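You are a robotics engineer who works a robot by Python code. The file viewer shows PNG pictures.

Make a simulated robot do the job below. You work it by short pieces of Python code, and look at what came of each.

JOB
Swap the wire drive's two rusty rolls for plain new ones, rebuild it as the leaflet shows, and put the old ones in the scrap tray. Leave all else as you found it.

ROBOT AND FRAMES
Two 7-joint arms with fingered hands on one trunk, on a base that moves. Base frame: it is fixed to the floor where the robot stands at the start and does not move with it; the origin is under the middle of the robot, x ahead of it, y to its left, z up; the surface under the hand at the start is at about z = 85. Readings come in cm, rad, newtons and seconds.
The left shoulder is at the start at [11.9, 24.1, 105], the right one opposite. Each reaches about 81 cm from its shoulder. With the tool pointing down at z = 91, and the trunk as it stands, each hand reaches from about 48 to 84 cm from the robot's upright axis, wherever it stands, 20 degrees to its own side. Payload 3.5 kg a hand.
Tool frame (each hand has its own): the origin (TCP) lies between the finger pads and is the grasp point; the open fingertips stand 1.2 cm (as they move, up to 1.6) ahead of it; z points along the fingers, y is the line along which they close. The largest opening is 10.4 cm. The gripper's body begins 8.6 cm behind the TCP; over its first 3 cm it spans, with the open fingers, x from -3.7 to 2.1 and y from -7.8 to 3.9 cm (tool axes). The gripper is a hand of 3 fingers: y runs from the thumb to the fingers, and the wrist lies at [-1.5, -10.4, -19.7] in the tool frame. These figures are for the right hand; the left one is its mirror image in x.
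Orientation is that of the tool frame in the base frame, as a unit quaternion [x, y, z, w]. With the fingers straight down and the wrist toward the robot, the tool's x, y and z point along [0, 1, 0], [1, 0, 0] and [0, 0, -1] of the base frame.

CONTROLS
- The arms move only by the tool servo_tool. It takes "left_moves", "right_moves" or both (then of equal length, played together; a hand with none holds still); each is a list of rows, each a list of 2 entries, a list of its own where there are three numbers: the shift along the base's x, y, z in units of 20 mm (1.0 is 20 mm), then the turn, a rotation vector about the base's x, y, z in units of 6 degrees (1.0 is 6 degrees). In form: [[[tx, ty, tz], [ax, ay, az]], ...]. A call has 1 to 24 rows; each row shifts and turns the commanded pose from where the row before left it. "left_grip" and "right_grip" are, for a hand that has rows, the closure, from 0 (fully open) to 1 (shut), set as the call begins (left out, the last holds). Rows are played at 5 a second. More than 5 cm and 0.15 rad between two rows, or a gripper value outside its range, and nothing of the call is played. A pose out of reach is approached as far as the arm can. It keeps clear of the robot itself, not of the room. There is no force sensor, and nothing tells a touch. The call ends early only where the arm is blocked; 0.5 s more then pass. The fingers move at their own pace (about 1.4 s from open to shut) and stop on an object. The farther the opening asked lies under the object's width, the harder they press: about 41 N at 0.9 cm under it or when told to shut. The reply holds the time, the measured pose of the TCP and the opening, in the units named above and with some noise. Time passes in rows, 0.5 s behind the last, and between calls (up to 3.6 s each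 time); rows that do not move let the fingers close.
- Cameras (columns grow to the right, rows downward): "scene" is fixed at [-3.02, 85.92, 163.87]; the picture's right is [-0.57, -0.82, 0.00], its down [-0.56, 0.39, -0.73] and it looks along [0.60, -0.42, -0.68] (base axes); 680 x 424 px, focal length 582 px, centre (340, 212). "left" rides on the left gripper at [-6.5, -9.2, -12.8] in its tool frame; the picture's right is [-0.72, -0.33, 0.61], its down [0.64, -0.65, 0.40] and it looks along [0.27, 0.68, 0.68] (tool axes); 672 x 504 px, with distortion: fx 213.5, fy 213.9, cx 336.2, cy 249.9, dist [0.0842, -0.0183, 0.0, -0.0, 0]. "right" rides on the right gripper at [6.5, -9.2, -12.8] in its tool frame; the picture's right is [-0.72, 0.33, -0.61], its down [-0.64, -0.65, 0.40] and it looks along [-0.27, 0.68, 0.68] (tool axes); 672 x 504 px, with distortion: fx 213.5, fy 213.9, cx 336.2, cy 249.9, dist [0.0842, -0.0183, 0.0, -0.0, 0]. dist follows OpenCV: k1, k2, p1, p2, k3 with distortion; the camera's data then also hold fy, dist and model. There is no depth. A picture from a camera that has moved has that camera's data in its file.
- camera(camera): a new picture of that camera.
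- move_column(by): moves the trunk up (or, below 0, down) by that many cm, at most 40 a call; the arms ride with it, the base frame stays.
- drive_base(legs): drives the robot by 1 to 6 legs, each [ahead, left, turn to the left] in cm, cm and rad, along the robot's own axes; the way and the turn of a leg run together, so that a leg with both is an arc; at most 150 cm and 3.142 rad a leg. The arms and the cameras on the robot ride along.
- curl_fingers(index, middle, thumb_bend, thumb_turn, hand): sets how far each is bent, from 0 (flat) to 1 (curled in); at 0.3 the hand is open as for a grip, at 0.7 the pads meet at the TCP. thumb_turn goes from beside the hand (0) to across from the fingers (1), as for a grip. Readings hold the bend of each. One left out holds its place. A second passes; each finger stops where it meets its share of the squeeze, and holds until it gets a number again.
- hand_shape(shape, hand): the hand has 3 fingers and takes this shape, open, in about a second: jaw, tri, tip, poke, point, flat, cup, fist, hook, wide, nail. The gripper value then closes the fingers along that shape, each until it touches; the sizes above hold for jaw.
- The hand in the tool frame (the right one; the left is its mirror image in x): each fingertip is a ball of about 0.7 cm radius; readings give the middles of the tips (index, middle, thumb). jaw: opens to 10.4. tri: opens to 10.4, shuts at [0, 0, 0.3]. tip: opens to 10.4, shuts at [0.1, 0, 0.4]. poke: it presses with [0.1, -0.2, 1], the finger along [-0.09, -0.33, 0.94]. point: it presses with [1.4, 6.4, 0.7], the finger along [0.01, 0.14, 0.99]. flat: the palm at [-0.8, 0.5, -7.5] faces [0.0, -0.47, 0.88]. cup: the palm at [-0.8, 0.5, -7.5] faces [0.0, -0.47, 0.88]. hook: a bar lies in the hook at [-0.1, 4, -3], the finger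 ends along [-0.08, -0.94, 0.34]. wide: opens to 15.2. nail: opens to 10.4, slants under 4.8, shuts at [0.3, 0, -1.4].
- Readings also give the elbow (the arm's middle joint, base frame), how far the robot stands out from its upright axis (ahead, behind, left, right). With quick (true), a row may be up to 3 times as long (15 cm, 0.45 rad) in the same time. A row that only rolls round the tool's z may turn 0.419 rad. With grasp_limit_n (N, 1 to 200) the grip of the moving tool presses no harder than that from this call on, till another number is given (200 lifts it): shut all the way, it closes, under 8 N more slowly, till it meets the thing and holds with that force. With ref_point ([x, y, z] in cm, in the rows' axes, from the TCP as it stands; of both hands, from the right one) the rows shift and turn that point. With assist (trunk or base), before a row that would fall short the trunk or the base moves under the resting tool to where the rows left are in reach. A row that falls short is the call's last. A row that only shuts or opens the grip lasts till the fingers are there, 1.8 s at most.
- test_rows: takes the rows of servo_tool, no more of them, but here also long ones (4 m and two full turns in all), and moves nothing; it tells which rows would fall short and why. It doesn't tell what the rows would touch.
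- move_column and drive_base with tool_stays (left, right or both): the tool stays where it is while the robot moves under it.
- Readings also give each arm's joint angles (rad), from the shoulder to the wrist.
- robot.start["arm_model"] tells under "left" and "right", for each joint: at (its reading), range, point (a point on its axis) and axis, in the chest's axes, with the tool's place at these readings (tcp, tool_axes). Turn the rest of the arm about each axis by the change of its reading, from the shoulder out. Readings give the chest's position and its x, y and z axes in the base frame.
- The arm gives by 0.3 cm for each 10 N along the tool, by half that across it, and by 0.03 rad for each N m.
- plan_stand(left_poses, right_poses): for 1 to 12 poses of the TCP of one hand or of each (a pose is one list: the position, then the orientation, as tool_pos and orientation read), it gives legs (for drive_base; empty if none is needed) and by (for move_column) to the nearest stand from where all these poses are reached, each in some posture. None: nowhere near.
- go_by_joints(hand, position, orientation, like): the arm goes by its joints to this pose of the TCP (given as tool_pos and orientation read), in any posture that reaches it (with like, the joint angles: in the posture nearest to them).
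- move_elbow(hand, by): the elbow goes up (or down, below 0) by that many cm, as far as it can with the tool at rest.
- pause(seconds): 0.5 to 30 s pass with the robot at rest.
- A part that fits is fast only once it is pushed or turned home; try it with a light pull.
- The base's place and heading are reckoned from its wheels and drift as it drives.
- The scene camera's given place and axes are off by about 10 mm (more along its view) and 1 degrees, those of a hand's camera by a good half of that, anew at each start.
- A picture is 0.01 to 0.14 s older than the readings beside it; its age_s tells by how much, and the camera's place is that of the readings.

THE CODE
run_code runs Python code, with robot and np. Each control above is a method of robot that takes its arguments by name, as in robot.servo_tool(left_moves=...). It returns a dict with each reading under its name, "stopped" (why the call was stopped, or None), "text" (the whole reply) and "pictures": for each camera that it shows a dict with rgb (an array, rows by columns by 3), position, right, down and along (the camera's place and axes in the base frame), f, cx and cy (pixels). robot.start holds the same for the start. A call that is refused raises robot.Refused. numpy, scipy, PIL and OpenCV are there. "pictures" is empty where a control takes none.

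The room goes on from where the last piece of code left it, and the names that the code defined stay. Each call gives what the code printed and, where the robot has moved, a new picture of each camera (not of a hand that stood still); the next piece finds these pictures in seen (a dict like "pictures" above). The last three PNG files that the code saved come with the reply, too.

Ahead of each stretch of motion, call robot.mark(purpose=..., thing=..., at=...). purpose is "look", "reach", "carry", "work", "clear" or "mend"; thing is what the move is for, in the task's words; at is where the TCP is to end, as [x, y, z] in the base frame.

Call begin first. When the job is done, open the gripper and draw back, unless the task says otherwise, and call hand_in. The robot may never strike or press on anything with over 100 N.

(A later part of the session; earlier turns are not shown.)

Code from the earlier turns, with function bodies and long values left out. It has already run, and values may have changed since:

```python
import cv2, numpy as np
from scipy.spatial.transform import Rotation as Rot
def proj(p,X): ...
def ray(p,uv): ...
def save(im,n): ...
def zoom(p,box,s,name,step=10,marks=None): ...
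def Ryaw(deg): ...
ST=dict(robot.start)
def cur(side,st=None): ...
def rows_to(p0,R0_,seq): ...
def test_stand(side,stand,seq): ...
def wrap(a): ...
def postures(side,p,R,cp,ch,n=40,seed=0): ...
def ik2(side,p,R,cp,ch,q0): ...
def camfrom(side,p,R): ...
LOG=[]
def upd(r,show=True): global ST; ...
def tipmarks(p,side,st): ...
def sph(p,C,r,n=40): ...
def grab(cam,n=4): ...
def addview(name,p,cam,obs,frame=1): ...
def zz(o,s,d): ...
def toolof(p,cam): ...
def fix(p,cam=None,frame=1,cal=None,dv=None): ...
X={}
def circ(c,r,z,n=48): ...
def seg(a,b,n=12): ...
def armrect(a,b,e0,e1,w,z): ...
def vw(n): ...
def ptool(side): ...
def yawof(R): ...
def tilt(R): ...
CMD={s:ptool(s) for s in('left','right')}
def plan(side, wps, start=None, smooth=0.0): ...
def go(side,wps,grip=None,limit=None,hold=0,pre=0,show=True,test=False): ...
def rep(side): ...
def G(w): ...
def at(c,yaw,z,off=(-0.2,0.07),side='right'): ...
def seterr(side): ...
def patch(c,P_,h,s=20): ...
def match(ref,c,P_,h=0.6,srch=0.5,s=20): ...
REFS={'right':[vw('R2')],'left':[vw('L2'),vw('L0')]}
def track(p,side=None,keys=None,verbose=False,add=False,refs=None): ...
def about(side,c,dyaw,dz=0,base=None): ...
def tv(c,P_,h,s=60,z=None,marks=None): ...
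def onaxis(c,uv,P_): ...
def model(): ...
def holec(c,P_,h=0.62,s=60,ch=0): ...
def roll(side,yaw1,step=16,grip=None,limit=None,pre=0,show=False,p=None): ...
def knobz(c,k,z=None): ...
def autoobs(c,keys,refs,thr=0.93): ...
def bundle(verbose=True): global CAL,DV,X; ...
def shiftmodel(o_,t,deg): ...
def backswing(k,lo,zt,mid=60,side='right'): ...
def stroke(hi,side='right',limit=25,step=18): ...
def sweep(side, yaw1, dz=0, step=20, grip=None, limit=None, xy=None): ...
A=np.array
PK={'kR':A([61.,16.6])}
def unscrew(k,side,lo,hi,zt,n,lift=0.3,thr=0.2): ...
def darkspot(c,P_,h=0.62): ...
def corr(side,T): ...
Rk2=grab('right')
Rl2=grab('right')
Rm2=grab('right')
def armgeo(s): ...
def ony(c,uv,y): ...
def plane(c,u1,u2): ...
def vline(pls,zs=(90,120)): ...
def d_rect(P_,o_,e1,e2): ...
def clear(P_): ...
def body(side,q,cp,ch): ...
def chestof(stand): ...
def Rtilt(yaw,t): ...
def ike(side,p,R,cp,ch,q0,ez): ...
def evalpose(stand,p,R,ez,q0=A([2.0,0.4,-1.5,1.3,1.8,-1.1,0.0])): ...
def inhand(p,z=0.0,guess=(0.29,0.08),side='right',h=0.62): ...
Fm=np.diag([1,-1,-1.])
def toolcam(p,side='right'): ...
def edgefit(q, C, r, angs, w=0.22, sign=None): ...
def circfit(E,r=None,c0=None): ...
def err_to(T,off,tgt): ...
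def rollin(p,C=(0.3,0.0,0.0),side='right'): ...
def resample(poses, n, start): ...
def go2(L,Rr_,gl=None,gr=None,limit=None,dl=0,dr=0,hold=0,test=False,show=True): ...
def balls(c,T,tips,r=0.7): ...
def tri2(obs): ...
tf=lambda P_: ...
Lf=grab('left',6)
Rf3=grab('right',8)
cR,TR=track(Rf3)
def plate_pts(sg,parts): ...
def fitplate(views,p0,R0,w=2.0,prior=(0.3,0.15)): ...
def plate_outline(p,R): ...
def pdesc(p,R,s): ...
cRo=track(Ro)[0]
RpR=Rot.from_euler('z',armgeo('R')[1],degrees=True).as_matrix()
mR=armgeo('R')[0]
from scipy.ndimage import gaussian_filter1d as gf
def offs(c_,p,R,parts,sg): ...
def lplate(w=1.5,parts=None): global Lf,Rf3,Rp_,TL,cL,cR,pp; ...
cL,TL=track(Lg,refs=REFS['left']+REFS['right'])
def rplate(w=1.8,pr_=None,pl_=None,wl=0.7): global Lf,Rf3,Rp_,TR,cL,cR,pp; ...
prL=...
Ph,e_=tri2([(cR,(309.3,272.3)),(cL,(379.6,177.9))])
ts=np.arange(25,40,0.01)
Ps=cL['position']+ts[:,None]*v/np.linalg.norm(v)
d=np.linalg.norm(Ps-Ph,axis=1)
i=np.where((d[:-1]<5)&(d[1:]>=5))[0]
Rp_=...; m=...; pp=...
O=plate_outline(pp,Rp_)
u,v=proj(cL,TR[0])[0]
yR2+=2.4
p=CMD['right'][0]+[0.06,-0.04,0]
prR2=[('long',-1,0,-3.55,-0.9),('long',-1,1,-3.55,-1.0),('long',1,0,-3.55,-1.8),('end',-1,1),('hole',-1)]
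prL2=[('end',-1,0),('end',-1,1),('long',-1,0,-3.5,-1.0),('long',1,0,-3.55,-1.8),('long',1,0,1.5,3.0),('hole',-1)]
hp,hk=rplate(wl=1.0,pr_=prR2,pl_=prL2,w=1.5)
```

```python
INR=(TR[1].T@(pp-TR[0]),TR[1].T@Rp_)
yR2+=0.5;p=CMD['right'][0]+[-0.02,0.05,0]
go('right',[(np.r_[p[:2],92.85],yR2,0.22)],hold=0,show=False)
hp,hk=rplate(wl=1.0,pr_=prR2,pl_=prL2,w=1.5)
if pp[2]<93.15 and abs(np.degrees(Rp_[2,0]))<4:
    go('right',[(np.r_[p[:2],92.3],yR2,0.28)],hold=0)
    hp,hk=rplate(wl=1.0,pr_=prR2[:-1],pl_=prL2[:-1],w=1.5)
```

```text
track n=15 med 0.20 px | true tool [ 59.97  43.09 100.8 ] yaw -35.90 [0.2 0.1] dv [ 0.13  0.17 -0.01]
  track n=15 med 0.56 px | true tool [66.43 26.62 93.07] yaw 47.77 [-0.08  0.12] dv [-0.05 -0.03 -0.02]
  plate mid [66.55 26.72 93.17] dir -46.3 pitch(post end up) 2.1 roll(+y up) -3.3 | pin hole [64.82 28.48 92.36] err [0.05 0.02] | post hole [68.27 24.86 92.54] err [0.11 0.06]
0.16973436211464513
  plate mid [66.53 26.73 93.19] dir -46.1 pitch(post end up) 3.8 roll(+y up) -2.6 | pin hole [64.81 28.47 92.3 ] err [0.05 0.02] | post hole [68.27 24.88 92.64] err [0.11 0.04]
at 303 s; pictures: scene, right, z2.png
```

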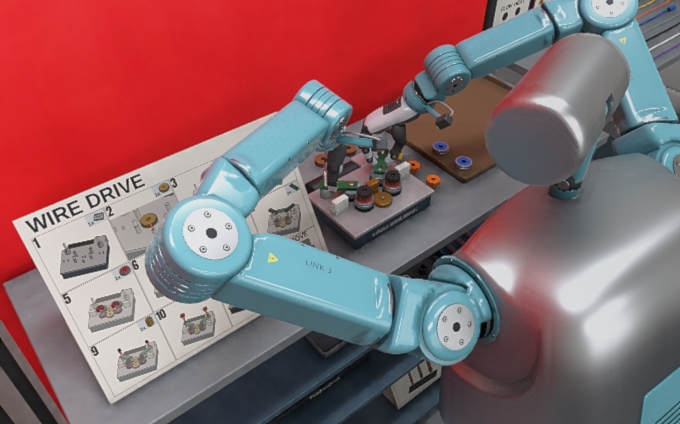

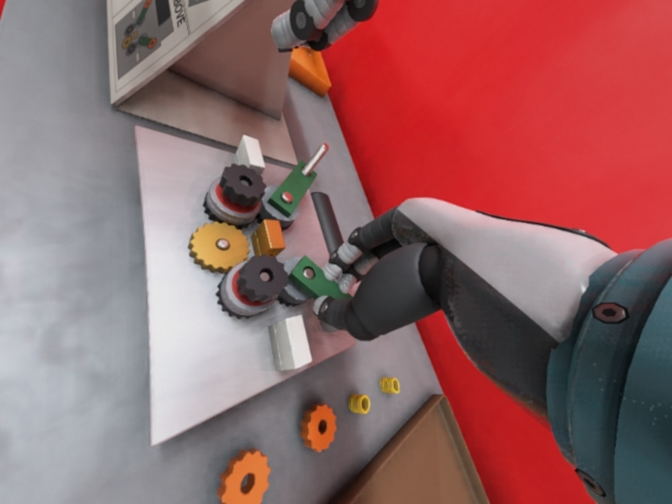

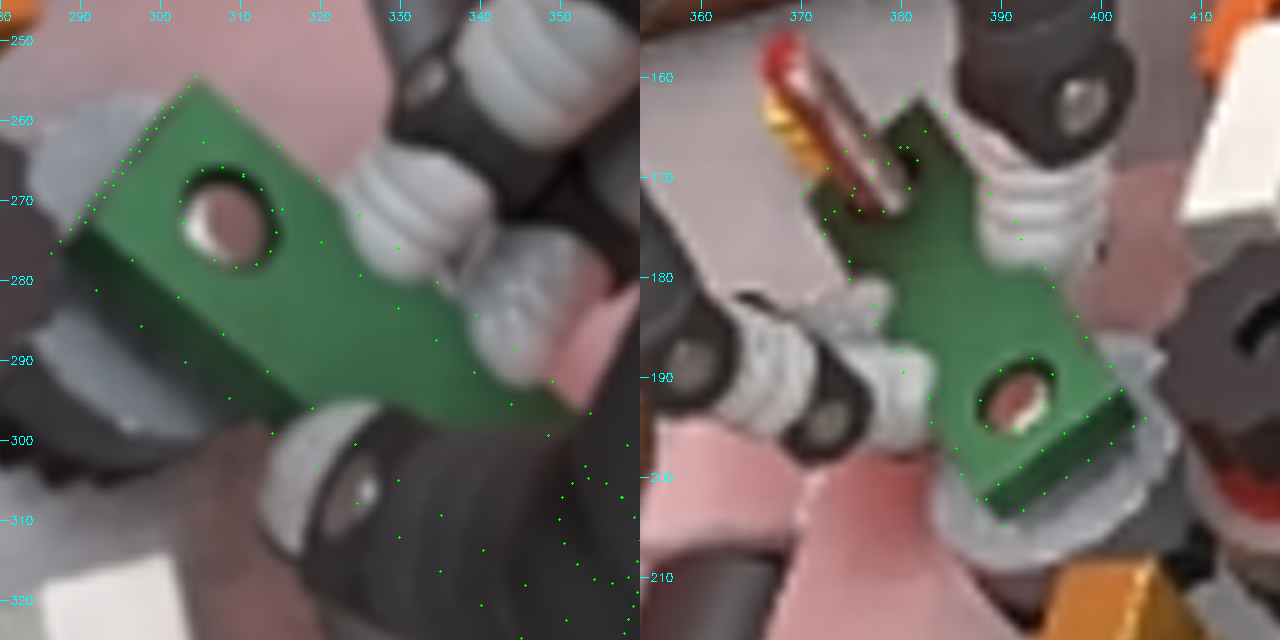

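```python
INR=(TR[1].T@(pp-TR[0]),TR[1].T@Rp_)
p=CMD['right'][0]+[0.08,0.03,0]
go('right',[(np.r_[p[:2],92.75],yR2,0.2),(np.r_[p[:2],92.25],yR2,0.25)],hold=0)
hp,hk=rplate(wl=1.0,pr_=prR2[:-1],pl_=prL2[:-1],w=1.8)
```

```text
right t 304.3 cmd [66.5  26.75 92.25] 47.9 | pic [66.84 26.74 92.86] 47.68 [0.44 0.57] | read [66.73 26.81 92.81] 47.65 [0.25 0.64] w 1.19
   tips [[0.83, 1.22, 0.43], [-0.81, 1.22, 0.42], [0.11, -1.32, 0.27]] q [2.473, 0.41, -2.087, 1.866, 1.693, -0.628, 0.616] chest [23.09, 27.97, 105.64]
  track n=15 med 0.28 px | true tool [ 59.96  43.06 100.8 ] yaw -35.97 [0.19 0.08] dv [ 0.15  0.17 -0.02]
  track n=14 med 0.42 px | true tool [66.69 26.76 92.83] yaw 47.89 [0.33 0.56] dv [-0.15  0.02 -0.03]
  plate mid [66.79 26.87 92.95] dir -46.0 pitch(post end up) 3.8 roll(+y up) -2.0 | pin hole [65.07 28.61 92.07] err [-0.2  -0.12] | post hole [68.54 25.02 92.4 ] err [-0.15 -0.1 ]
0.10394072330031881
  plate mid [66.66 26.77 92.92] dir -46.1 pitch(post end up) 3.3 roll(+y up) -1.1 | pin hole [64.95 28.53 92.06] err [-0.08 -0.04] | post hole [68.41 24.93 92.34] err [-0.03 -0.01]
at 304 s; pictures: scene, right, z2.png
```

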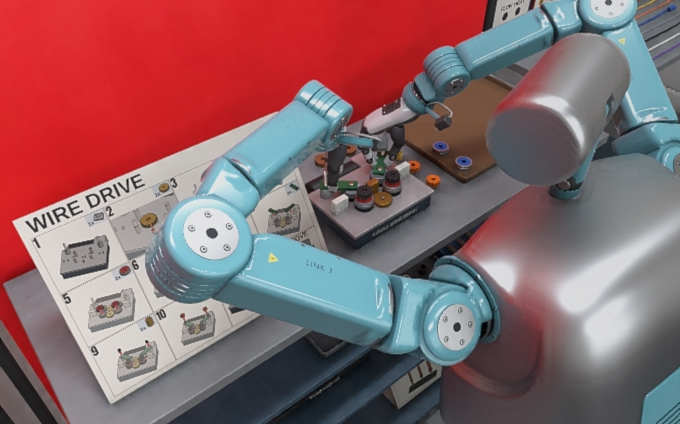

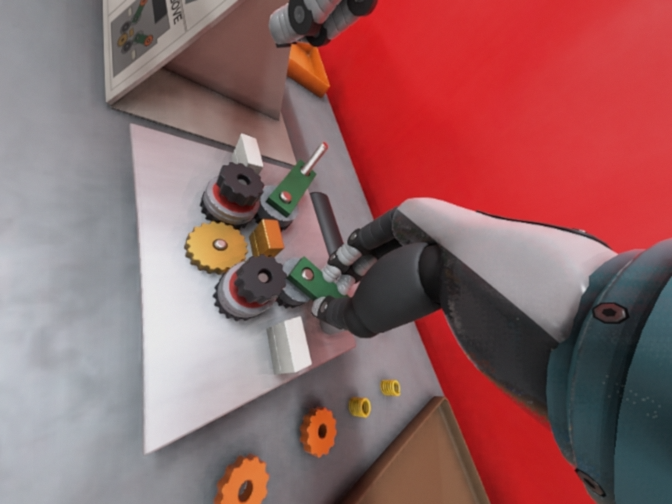

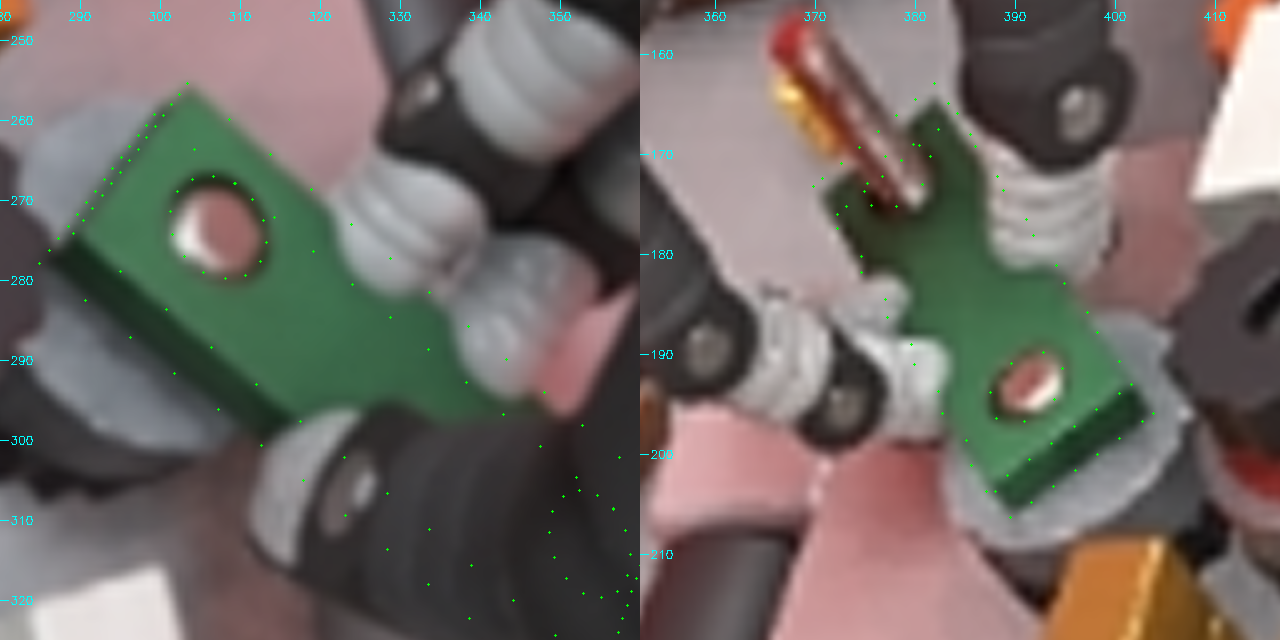

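```python
p=CMD['right'][0].copy()
robot.mark(purpose='clear',thing='right green arm',at=(p+[0,0,3]).tolist())
go('right',[(p+[0.05,0,0.5],yR2-0.5,0.5)],show=False)
go('right',[(p+[0.08,0,1.2],yR2-1.5,0.7),(p+[0.1,0,2.8],45,1.0)],grip=G(3.3),pre=1,show=True)
Rq2=grab('right',5);c,T=track(Rq2);Lq=grab('left',8);cL,TL=track(Lq,refs=REFS['left']+REFS['right'])
prR3=[('long',-1,0,-3.55,-0.9),('long',-1,1,-3.55,-1.0),('long',1,0,-3.55,1.0),('end',-1,0)]
prL3=[('end',-1,0),('end',-1,1),('long',-1,0,-3.5,3),('long',1,0,-3.55,1.5),('end',1,0)]
pp,Rp_,m=fitplate([(c,plate_pts(1,prR3),1),(cL,plate_pts(1,prL3),1)],np.r_[mR,92.6],RpR,w=2.0,prior=(0.15,0.08));print(m);pdesc(pp,Rp_,'R')
u,v=proj(cL,np.r_[mR,92.6])[0]
save(np.hstack([tv(cRo,np.r_[mR+[-0.8,1],92.55],3.2,s=75),tv(c,np.r_[mR+[-0.8,1],92.55],3.2,s=75),zoom(Lq,(u-24,v-24,u+24,v+24),10,None,marks=proj(cL,plate_outline(np.r_[mR,92.58],RpR)[::2]))[:480]]),'z.png')
```

```text
right t 307.5 cmd [66.6  26.75 95.05] 45.0 | pic [66.88 26.9  95.1 ] 44.74 [-0.12  0.14] | read [66.74 26.97 95.12] 44.82 [-0.06  0.15] w 3.34
   tips [[0.88, 2.24, 0.39], [-0.83, 2.41, 0.4], [0.03, -2.4, 0.32]] q [2.512, 0.405, -2.053, 1.843, 1.744, -0.698, 0.635] chest [23.15, 27.99, 105.62]
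  track n=16 med 0.46 px | true tool [66.8  26.79 95.16] yaw 44.76 [-0.17  0.12] dv [-0.08 -0.1   0.05]
  track n=15 med 0.18 px | true tool [ 59.98  43.1  100.79] yaw -35.90 [0.22 0.04] dv [ 0.12  0.18 -0.01]
0.21570056472289634
  plate mid [66.61 26.78 92.59] dir -45.3 pitch(post end up) 0.4 roll(+y up) -1.3 | pin hole [64.85 28.54 91.85] err [ 0.02 -0.05] | post hole [68.37 24.99 91.89] err [ 0.02 -0.07]
at 308 s; pictures: scene, right, z.png
```

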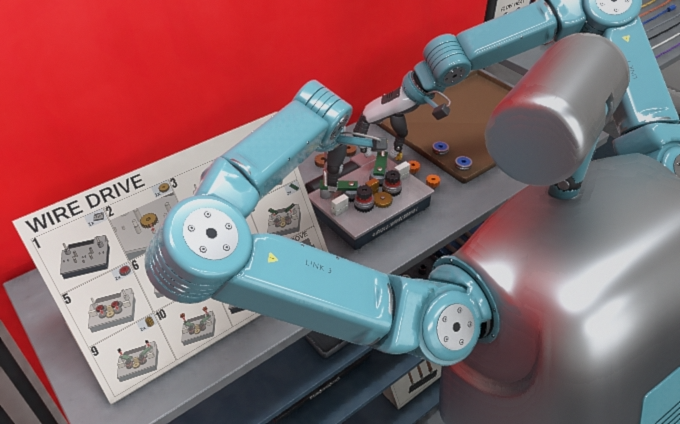

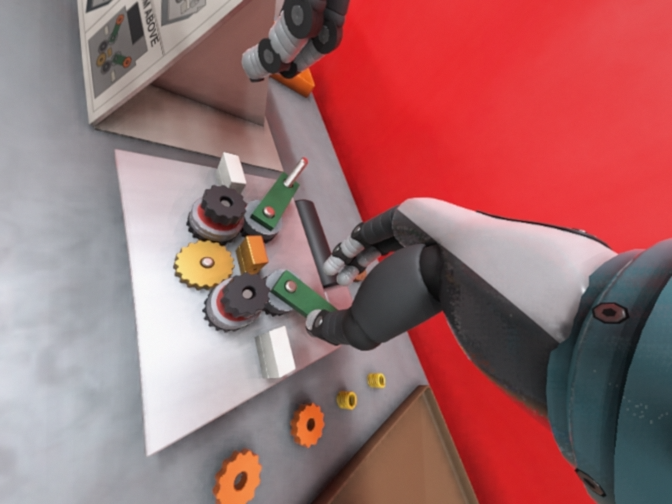

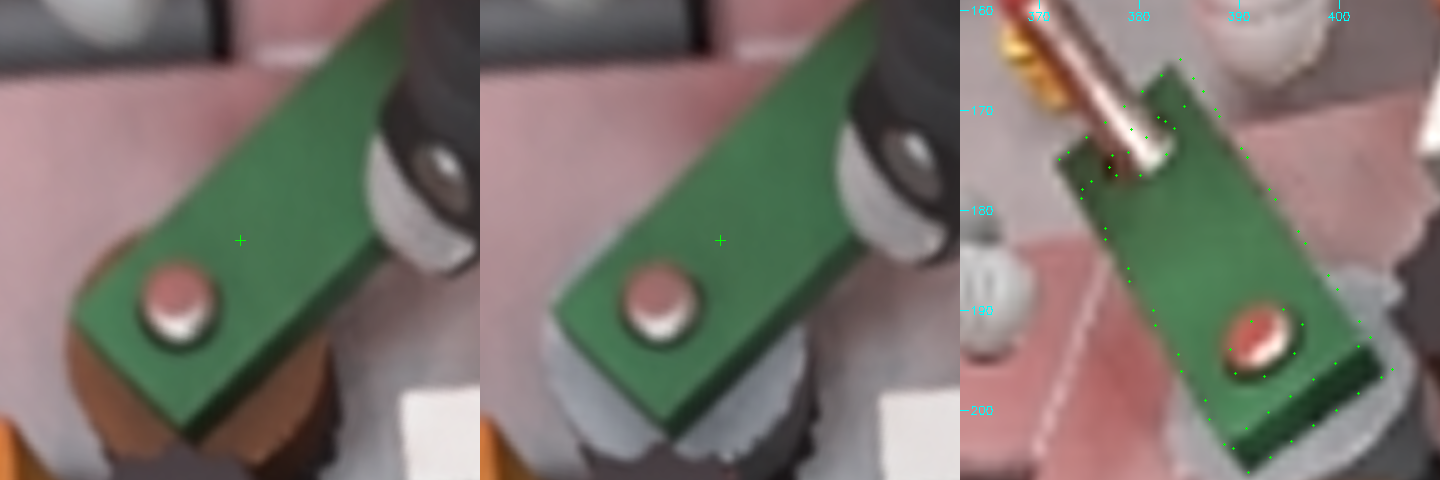

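```python
pics=[(k,v) for k,v in globals().items() if isinstance(v,dict) and 'rgb' in v and v.get('cam')=='right' and k[0]=='R']
for k,v in pics:
    P_,R=toolof(v,'right');print(k,P_,round(yawof(R),1),end=' | ')
print()
for l in LOG:
    if 'right_tool_pos' in l and 130<l.get('t',0)<190: print(l['t'],l['right_tool_pos'],l['right_grip_width'])
```

```text
R0 [ 46.7    3.32 109.21] 0.0 | R1 [ 52.01  -6.   106.03] 45.1 | R2 [ 65.13  21.52 105.97] 44.8 | Rs [64.17 16.88 87.83] 92.4 | R3 [67.95 25.13 99.19] 44.7 | R4 [67.68 25.4  96.48] 44.6 | R5 [67.84 25.25 96.46] 44.8 | R6 [67.68 25.09 96.72] 44.9 | R7 [67.42 25.97 96.67] 65.7 | R8 [67.7  25.12 96.76] 65.0 | R9 [68.11 24.93 96.16] 65.0 | R10 [68.09 24.89 96.14] 65.0 | R11 [67.99 24.87 96.55] 65.1 | R12 [68.36 24.81 96.71] 119.9 | R13 [67.93 24.99 95.71] 64.7 | R14 [67.96 24.82 95.56] 64.8 | R15 [68.12 24.94 96.03] 104.9 | R16 [68.3  25.06 95.93] 129.6 | R17 [68.   25.18 96.77] -50.0 | R18 [68.3  25.23 96.73] 129.8 | R19 [67.74 25.13 97.28] 60.7 | R20 [68.02 24.93 95.97] 59.9 | R21 [68.38 25.1  96.66] 59.8 | Ra [65.03 28.21 96.26] 85.6 | Rb [65.15 28.67 94.21] 85.6 | Rc [65.32 28.55 93.37] 85.5 | Rd [65.22 28.55 91.69] 85.5 | Re [65.37 28.4  94.86] 85.4 | Rf [ 64.49  15.93 100.57] 85.4 | Rg [79.49  7.08 86.73] 41.9 | Rh [64.74 35.56 96.91] 88.7 | Ri [64.61 35.67 93.59] 87.0 | Rj [64.74 35.84 91.75] 86.9 | Rk [64.73 35.81 91.76] 86.9 | Rl [64.67 35.83 94.43] 87.0 | Rm_ [81.29 31.07 86.23] 47.2 | Rn [81.28 30.79 89.4 ] 47.2 | Rk2 [67.28 39.51 94.1 ] 45.0 | Rl2 [77.84 16.5  87.96] 44.9 | Rm2 [77.75 16.58 86.98] 45.1 | Ro [66.67 26.74 95.05] 44.4 | Rp0 [66.48 26.84 92.67] 44.5 | Rp [66.48 26.82 92.71] 44.5 | Rq [66.61 26.79 97.8 ] 44.5 | Rr [64.25 16.84 89.31] 94.1 | Rs0 [64.14 16.99 88.01] 92.5 | Rt [65.37 28.31 94.66] 85.7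 | Ru [65.05 28.57 91.54] 85.8 | Rv [65.15 28.39 91.63] 85.7 | Rw [65.17 28.48 92.26] 85.8 | Rx [81.48 23.93 87.67] 50.1 | Ry [81.38 24.03 86.32] 50.1 | Rz_ [79.09  6.93 89.19] 41.8 | Rf2 [ 64.48  15.93 100.56] 85.4 | Rg2 [ 67.8  -16.82  86.5 ] 41.8 | Ra2 [64.92 35.96 97.82] 87.1 | Rb2 [64.72 35.98 94.29] 87.3 | Rc2 [64.63 35.67 93.4 ] 87.1 | Rd2 [64.61 35.84 91.76] 87.1 | Re2 [64.45 35.31 97.61] 87.1 | Rf3 [66.84 26.74 92.86] 47.7 | Rr0 [64.25 16.79 87.86] 94.6 | Rr1 [64.13 16.86 87.64] 94.7 | Rr2 [64.27 16.65 88.78] 94.6 | Rq2 [66.88 26.9  95.1 ] 44.7 | 
130.1 [67.41, 39.79, 96.45] 3.86
133.0 [67.4, 39.67, 96.53] 1.84
136.7 [67.46, 39.73, 96.49] 3.84
139.6 [67.48, 39.76, 96.52] 1.99
143.0 [67.41, 39.72, 96.52] 3.95
145.7 [67.41, 39.6, 96.64] 2.22
149.3 [67.51, 39.79, 96.48] 3.8
152.3 [67.4, 39.75, 96.59] 2.11
156.5 [67.36, 39.65, 96.65] 3.88
159.5 [67.58, 39.69, 96.64] 2.15
163.0 [67.54, 39.72, 96.63] 3.93
166.1 [67.31, 39.58, 96.92] 2.24
170.0 [67.2, 16.92, 86.98] 2.21
171.3 [67.19, 16.93, 87.03] 3.89
173.7 [68.36, 25.11, 97.7] 3.92
175.1 [68.37, 24.75, 94.29] 2.92
176.9 [68.4, 24.94, 94.38] 0.93
178.6 [68.26, 24.66, 98.5] 0.93
181.2 [72.56, 16.6, 86.68] 0.99
182.5 [72.58, 16.6, 86.65] 2.83
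185.7 [67.39, 39.62, 97.57] 2.9
186.8 [67.34, 39.56, 94.33] 2.9
188.2 [67.37, 39.56, 94.35] 0.76
at 308 s; pictures: none, as the robot has not moved
```

```python
save(np.hstack([zoom(x,(295,250,365,330),6.5,None) for x in(Rk2,Rl2,Rm2)]),'z.png')
for x in(Rl2,Rm2):
    q=toolcam(x);print(Fm@darkspot(q,(0,0,0.2),0.55))
c,T=track(Rk2)
c,T=track(Rq2)
for k in('sR','sL'):
    print(k,darkspot(c,PK[k],0.6))
u,v=proj(c,PK['sR'])[0];zoom(Rq2,(u-60,v-50,u+60,v+50),7,'z2.png',marks=np.vstack([proj(c,circ(PK[k],0.75,z,20)) for k in('sR','sL') for z in(86.98,85.08)]+[proj(c,circ(PK['kL'],1.45,87.13,20))]));
```

```text
[ 0.02 -0.18 -0.2 ]
[ 0.15 -0.07 -0.2 ]
  track n=8 med 0.31 px | true tool [67.38 39.49 94.27] yaw 44.96 [0.04 0.32] dv [ 0.1  -0.02  0.17]
  track n=16 med 0.46 px | true tool [66.8  26.79 95.16] yaw 44.76 [-0.17  0.12] dv [-0.08 -0.1   0.05]
sR [72.45 16.71 86.98]
sL [77.71 16.59 86.98]
at 308 s; pictures: z.png, z2.png
```

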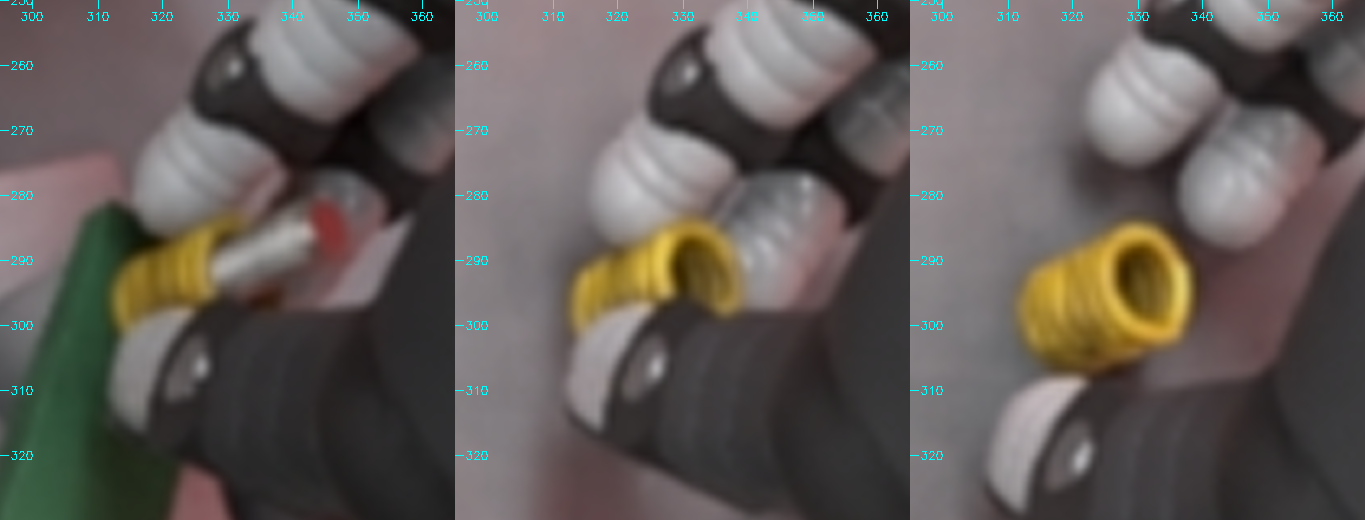

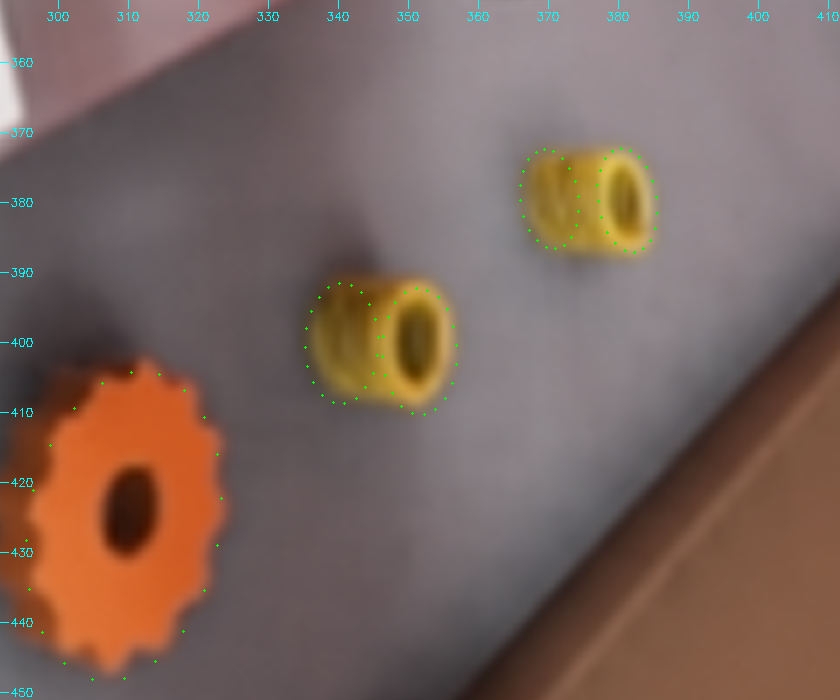

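```python
sR=A([72.47,16.68,86.98])
robot.mark(purpose='reach',thing='right spring',at=[72.47,16.68,86.75])
p=CMD['right'][0].copy()
go('right',[(p+[0,-0.1,2.5],45,1.3),((69.5,21.7,97.5),45,3),((72.2,17.2,93),45,3),(np.r_[sR[:2],88.8],45,2)],grip=G(3.0),hold=1)
def ringin(p,z,guess=(0,0),side='right',h=0.6):
    q=toolcam(p,side);return Fm@darkspot(q,(guess[0],-guess[1],-z),h),q
Rr=grab('right',5);c,T=track(Rr);Q=darkspot(c,sR,0.6);print(Q,T[1].T@(Q-T[0]))
zoom(Rr,(280,245,370,335),8,'z.png',marks=np.vstack([proj(c,circ(Q,0.75,z,20)) for z in(86.98,85.08)]));
```

```text
right t 310.0 cmd [72.47 16.68 88.8 ] 45.0 | pic [72.77 16.72 88.92] 44.84 [-0.03  0.05] | read [72.74 16.78 89.  ] 44.82 [-0.06  0.15] w 3.02
   tips [[0.84, 2.27, 0.37], [-0.81, 2.25, 0.39], [-0.01, -2.33, 0.2]] q [2.328, 0.625, -2.119, 1.737, 1.761, -0.641, 0.26] chest [23.13, 28.0, 105.63]
  track n=6 med 1.53 px | true tool [72.56 16.63 88.97] yaw 44.89 [-0.09  0.19] dv [-0.21 -0.09  0.05]
[72.49 16.68 86.98] [ 0.08 -0.02  1.99]
at 310 s; pictures: scene, right, z.png
```

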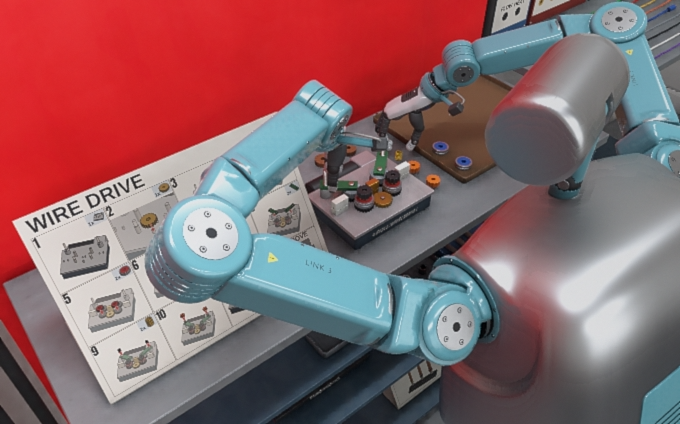

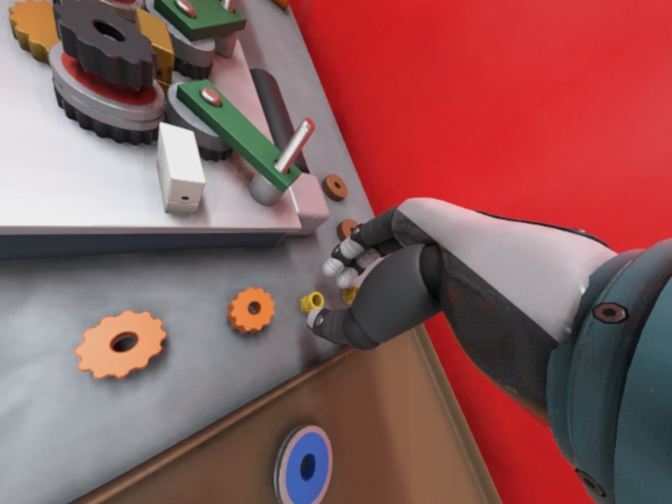

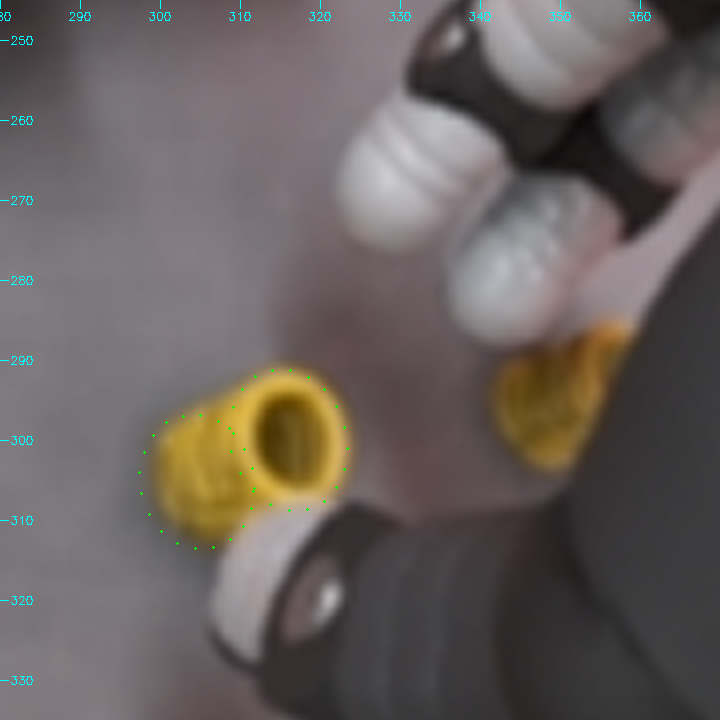

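```python
p=CMD['right'][0]+T[1]@A([0.05,0,0]);p[2]=86.58
go('right',[(p,45,0.75)],show=False)
go('right',[],grip=1.0,limit=5,hold=2)
Rs1=grab('right',4);o1,q=ringin(Rs1,-0.2,(0.03,-0.05),h=0.55);print('in hand',o1)
robot.mark(purpose='carry',thing='right spring onto the right post',at=np.r_[X['kR'][:2],94.25].tolist())
kr=np.r_[X['kR'][:2],98.8]
if ST['right_grip_width']>0.5:
    go('right',[(p+[0,0,1.0],45,0.8),(p+[-0.2,0.3,7.5],45,2.4),((70.8,20,98.8),45,2.8),(kr+[0.3,-0.7,0.4],45,2.5),(kr,45,1.0)],hold=1)
Rs2=grab('right',6);c,T=track(Rs2);o2,q=ringin(Rs2,-0.2,(0.03,-0.05),h=0.55);print('in hand',o2);e=err_to(T,o2,X['kR'])
Ls=grab('left',8);cL,TL=track(Ls,refs=REFS['left']+REFS['right']);u,v=proj(cL,T[0]-[0,0,1.5])[0]
save(np.hstack([zoom(Rs1,(290,260,350,325),8,None),zoom(Rs2,(290,260,350,325),8,None),zoom(Ls,(u-18,v-22,u+22,v+21.4),12,None)[:520]]),'z.png')
```

```text
right t 312.8 cmd [72.43 16.72 86.58] 45.0 | pic [72.43 16.57 86.72] 44.81 [-0.01  0.13] | read [72.62 16.64 86.69] 44.82 [-0.06  0.15] w 0.61
   tips [[0.86, 0.86, 0.41], [-0.9, 1.01, 0.44], [0.07, -1.28, 0.3]] q [2.295, 0.627, -2.142, 1.754, 1.698, -0.599, 0.3] chest [23.15, 27.99, 105.63]
in hand [ 0.05 -0.04 -0.2 ]
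right t 315.4 cmd [68.38 24.92 98.8 ] 45.0 | pic [68.3  24.84 98.83] 44.71 [0.01 0.07] | read [68.3  25.04 98.79] 44.82 [-0.11  0.04] w 0.63
   tips [[0.86, 0.86, 0.41], [-0.9, 1.01, 0.44], [0.07, -1.28, 0.3]] q [2.536, 0.454, -2.004, 1.761, 1.881, -0.789, 0.459] chest [23.06, 28.03, 105.54]
  track n=18 med 0.22 px | true tool [68.27 24.84 98.81] yaw 44.77 [0.03 0.04] dv [-0.03  0.   -0.01]
in hand [ 0.02 -0.04 -0.2 ]
   part at [68.23 24.83 99.01] error [0.15 0.09]
  track n=15 med 0.26 px | true tool [ 60.02  43.06 100.77] yaw -35.99 [0.25 0.15] dv [ 0.16  0.15 -0.05]
at 315 s; pictures: scene, right, z.png
```

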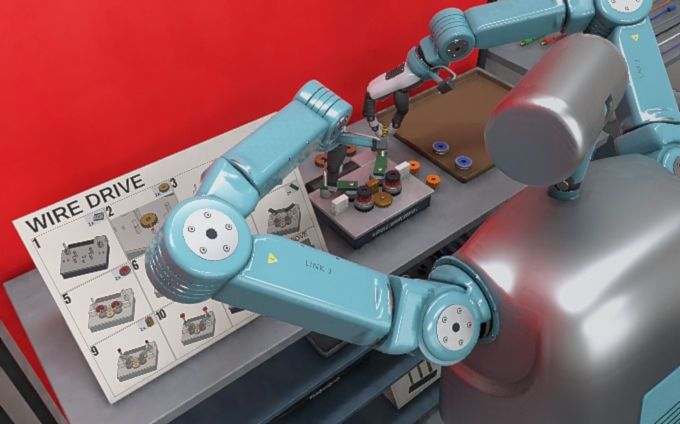

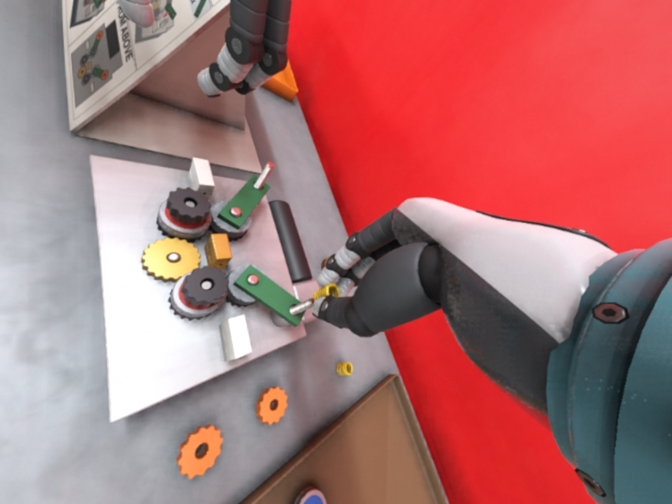

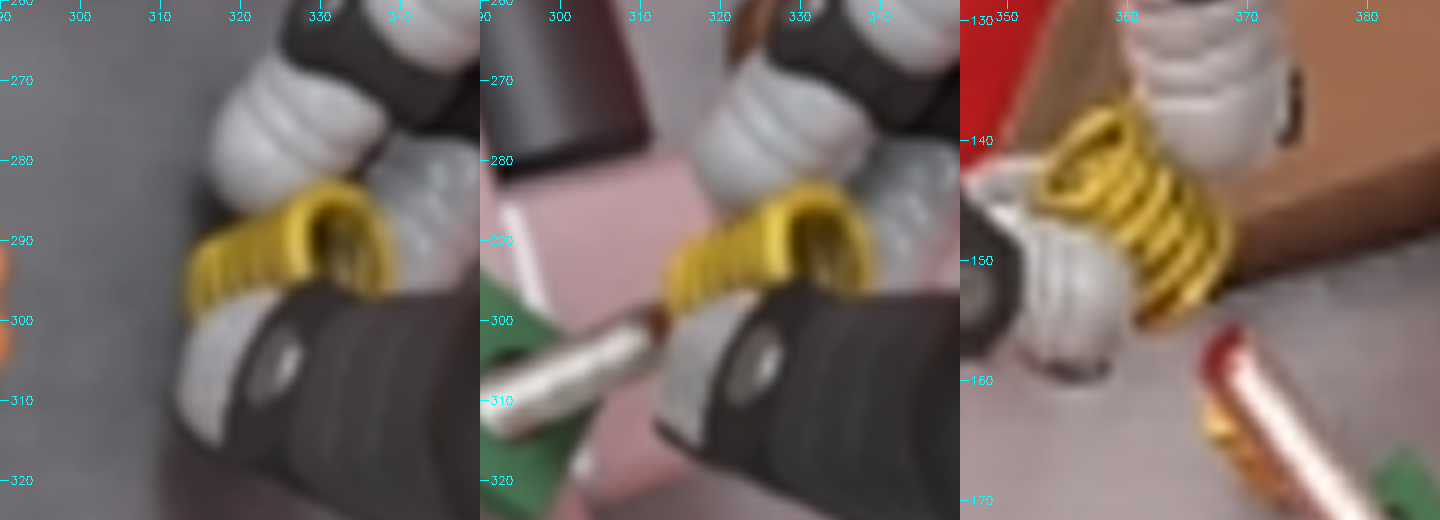

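```python
def yel(p):
    a=p['rgb'].astype(np.float32);return (np.minimum(a[...,0],a[...,1])-a[...,2])/(a.sum(2)/3+30)
def springfit(p,ztop=0.22,H=1.85,show=None):
    q=toolcam(p);g=yel(p);rs=np.arange(0.5,1.05,0.01)
    def edge(C,angs):
        out=[]
        for a in np.radians(angs):
            P3=np.stack([C[0]+rs*np.cos(a),C[1]+rs*np.sin(a),np.full(len(rs),C[2])],1);uv=proj(q,P3).astype(np.float32)
            v=cv2.remap(g,uv[None,:,0],uv[None,:,1],cv2.INTER_CUBIC)[0];d=-gf(v,4,order=1,mode='nearest');i=d.argmax()
            if 1<i<len(rs)-2 and d[i]>0.01: out.append((*P3[i],d[i]))
        return np.array(out)
    Et=edge((0,0,ztop),np.arange(-200,-50,8));Eb=edge((0,0,ztop-H),np.arange(-45,25,6))
    t=circfit(Et,0.75,(0,0))[0];b=circfit(Eb,0.75,(0,0))[0];print('   spring top',t[:2]*[1,-1],'bottom',b[:2]*[1,-1],len(Et),len(Eb))
    return np.r_[t[:2]*[1,-1],-ztop],np.r_[b[:2]*[1,-1],H-ztop],proj(q,np.vstack([Et,Eb])[:,:3])
ims=[]
for x in(Rk2,Rl2,Rs1,Rs2):
    t_,b_,mk=springfit(x);ims.append(zoom(x,(305,275,345,310),9,None,marks=mk))
save(np.hstack(ims),'z.png')
ct,cb=T[0]+T[1]@t_,T[0]+T[1]@b_;print(ct,cb,X['kR'])
zoom(Ls,(u-18,v-22,u+22,v+22),16,'z2.png',marks=proj(cL,np.vstack([circ(ct,0.75,ct[2],20),circ(ct,0.75,cb[2],20),circ(X['kR'],0.3,96.05,10)])));
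```

```text
spring top [-0.01  0.12] bottom [0.13 0.18] 2 12
   spring top [0.1  0.02] bottom [-0.   0.1] 19 12
   spring top [0.15 0.16] bottom [0.02 0.25] 17 12
   spring top [0.13 0.14] bottom [-0.07  0.12] 17 12
[68.28 25.04 99.03] [68.41 24.88 97.18] [68.38 24.92 96.49]
at 315 s; pictures: z.png, z2.png
```

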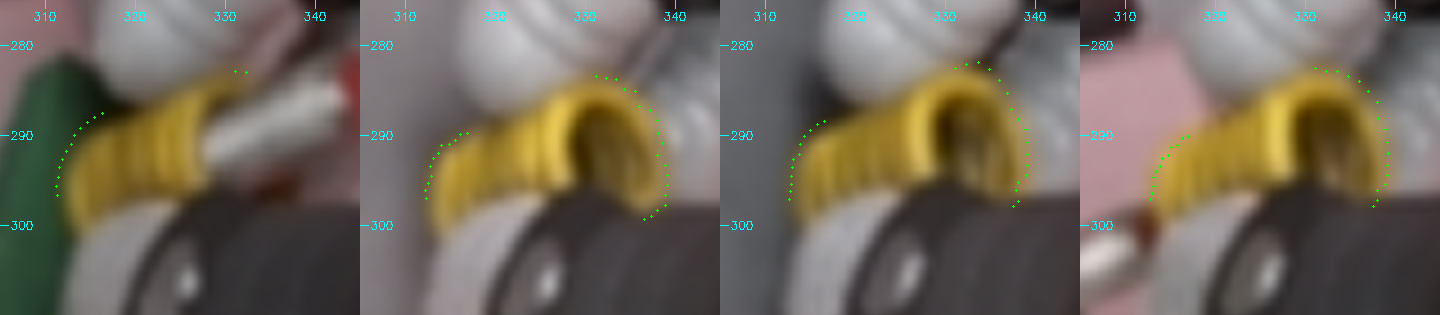

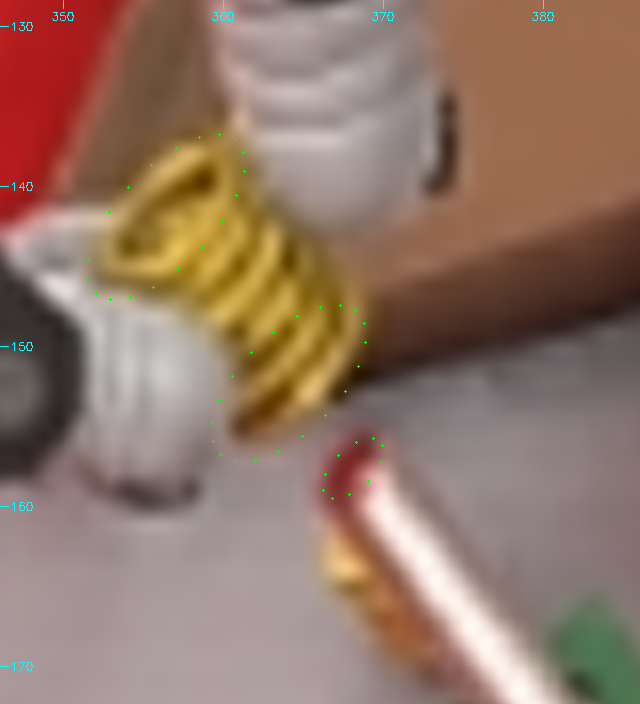

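```python
Pt,e_=tri2([(c,(332.0,291.0)),(cL,(356.4,141.5))]);print(Pt,e_,T[1].T@(Pt-T[0]))
osp=0.5*(T[1].T@(Pt-T[0]))+0.5*A([0.03,0.07,-0.2]);osp[2]=0;print(osp)
e=err_to(T,osp,X['kR']);p=CMD['right'][0]+e;p[2]=97.9
go('right',[(p,45,0.45)],hold=1)
Rs3=grab('right',6);c,T=track(Rs3);e=err_to(T,osp,X['kR'])
Ls=grab('left',8);cL,TL=track(Ls,refs=REFS['left']+REFS['right']);u,v=proj(cL,T[0]-[0,0,1.5])[0]
save(np.hstack([zoom(Rs3,(290,265,350,325),9,None),zoom(Ls,(u-18,v-22,u+22,v+23),12,None)[:540]]),'z.png')
```

```text
[68.26 25.01 99.07] [[-0.0, 0.0], [-0.0, -0.0]] [ 0.13  0.11 -0.26]
[0.08 0.09 0.  ]
   part at [68.28 24.96 98.81] error [ 0.1  -0.04]
right t 316.4 cmd [68.48 24.88 97.9 ] 45.0 | pic [68.47 24.89 98.05] 44.82 [-0.13  0.19] | read [68.58 24.85 98.04] 44.82 [-0.06  0.15] w 0.63
   tips [[0.86, 0.86, 0.41], [-0.9, 1.01, 0.44], [0.07, -1.28, 0.3]] q [2.52, 0.454, -2.011, 1.761, 1.866, -0.773, 0.464] chest [23.06, 28.03, 105.54]
  track n=18 med 0.30 px | true tool [68.55 24.83 98.09] yaw 44.77 [0.02 0.17] dv [ 0.08 -0.06  0.03]
   part at [68.55 24.95 98.09] error [-0.17 -0.03]
  track n=15 med 0.22 px | true tool [ 59.98  43.09 100.78] yaw -35.92 [0.23 0.06] dv [ 0.14  0.17 -0.03]
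at 316 s; pictures: scene, right, z.png
```

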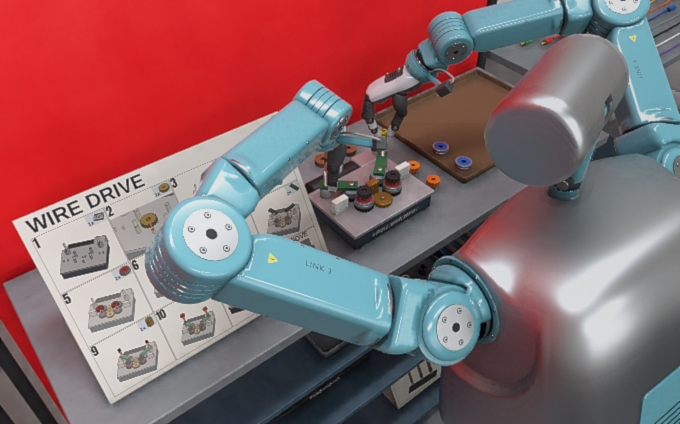

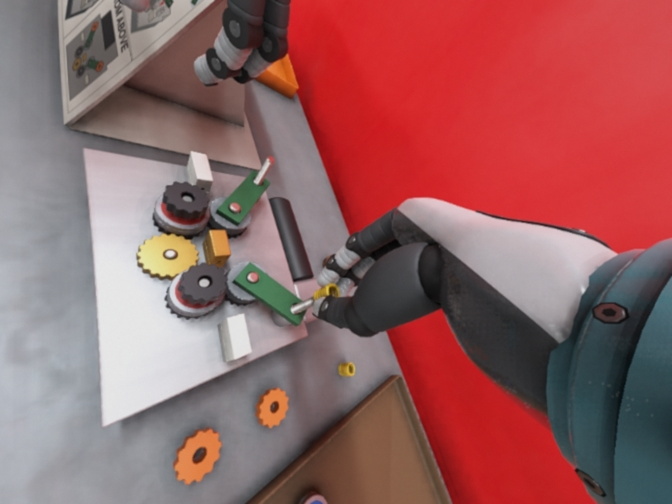

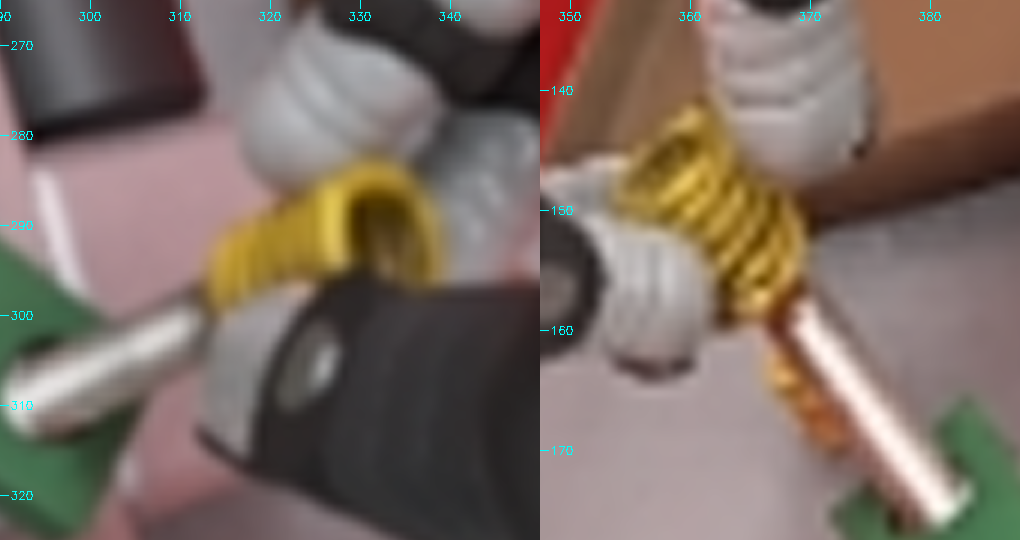

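```python
p=CMD['right'][0]+e*0.85
go('right',[(np.r_[p[:2],97.75],45,0.3),(np.r_[p[:2],96.9],45,0.22)],hold=0)
Rs4=grab('right',6);c,T=track(Rs4);e=err_to(T,osp,X['kR'])
Ls=grab('left',8);cL,TL=track(Ls,refs=REFS['left']+REFS['right']);u,v=proj(cL,T[0]-[0,0,1.5])[0]
save(np.hstack([zoom(Rs4,(290,265,350,325),9,None),zoom(Ls,(u-18,v-22,u+22,v+23),12,None)[:540]]),'z.png')
```

```text
right t 317.7 cmd [68.34 24.85 96.9 ] 45.0 | pic [68.43 25.03 97.1 ] 44.76 [0.01 0.24] | read [68.48 25.03 97.06] 44.82 [-0.17  0.19] w 0.58
   tips [[0.77, 0.77, 0.36], [-0.92, 0.9, 0.39], [-0.06, -1.2, 0.33]] q [2.51, 0.452, -2.023, 1.777, 1.838, -0.754, 0.487] chest [23.06, 28.03, 105.54]
  track n=18 med 0.18 px | true tool [68.44 24.91 97.12] yaw 44.82 [0.04 0.1 ] dv [ 0.01 -0.12  0.02]
   part at [68.45 25.03 97.12] error [-0.07 -0.1 ]
  track n=15 med 0.25 px | true tool [ 59.98  43.09 100.78] yaw -35.92 [0.23 0.08] dv [ 0.13  0.17 -0.03]
at 318 s; pictures: scene, right, z.png
```

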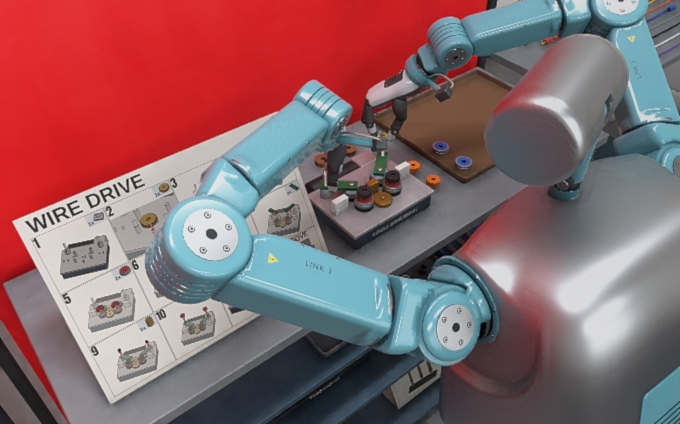

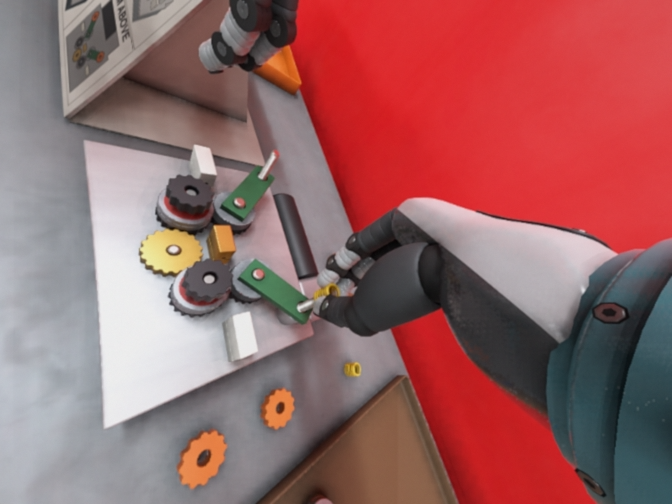

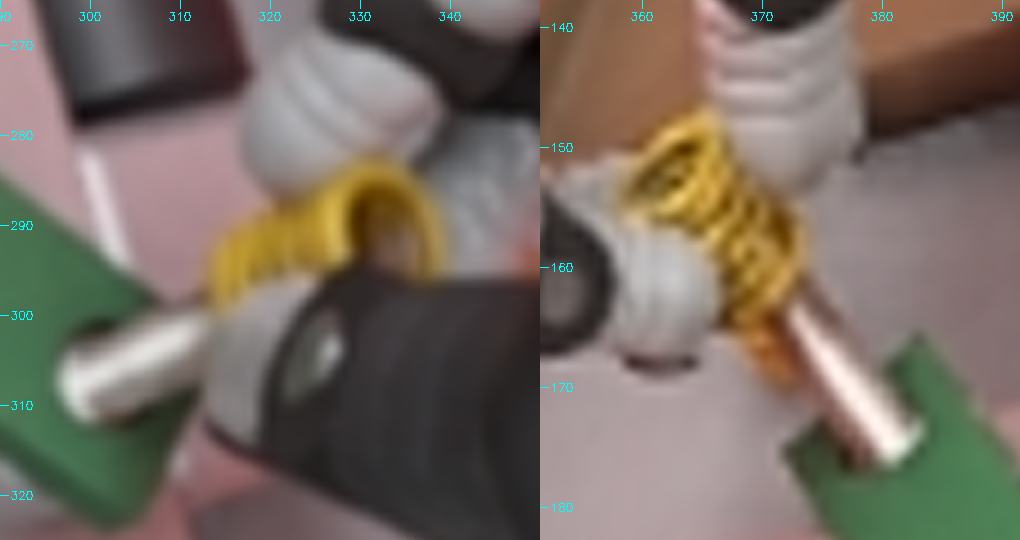

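```python
p=CMD['right'][0]+e*0.8
go('right',[(np.r_[p[:2],96.6],45,0.3),(np.r_[p[:2],94.7],45,0.48),(np.r_[p[:2],94.17],45,0.27)],hold=0)
Rs5=grab('right',6);c,T=track(Rs5);e=err_to(T,osp,X['kR'])
Ls=grab('left',8);cL,TL=track(Ls,refs=REFS['left']+REFS['right']);u,v=proj(cL,T[0]-[0,0,0.5])[0]
mk=lambda c_:proj(c_,np.vstack([circ(X['kR'],0.75,94.45,16),circ(X['kR'],0.75,92.6,16)]))
save(np.hstack([zoom(Rs5,(295,265,355,325),9,None,marks=mk(c)),zoom(Ls,(u-18,v-22,u+22,v+23),12,None,marks=mk(cL))[:540]]),'z.png')
```

```text
right t 319.6 cmd [68.29 24.77 94.17] 45.0 | pic [68.23 24.7  94.23] 44.78 [-0.04  0.15] | read [68.41 24.75 94.27] 44.82 [-0.06  0.15] w 0.52
   tips [[0.9, 0.72, 0.28], [-0.92, 0.9, 0.39], [-0.07, -0.92, 0.19]] q [2.494, 0.449, -2.082, 1.824, 1.763, -0.681, 0.55] chest [23.08, 28.03, 105.53]
  track n=18 med 0.20 px | true tool [68.3  24.69 94.3 ] yaw 44.88 [0.04 0.08] dv [ 0.07 -0.    0.08]
   part at [68.31 24.82 94.3 ] error [0.08 0.11]
  track n=14 med 0.22 px | true tool [ 59.99  43.09 100.78] yaw -35.92 [0.17 0.08] dv [ 0.13  0.17 -0.02]
at 320 s; pictures: scene, right, z.png
```

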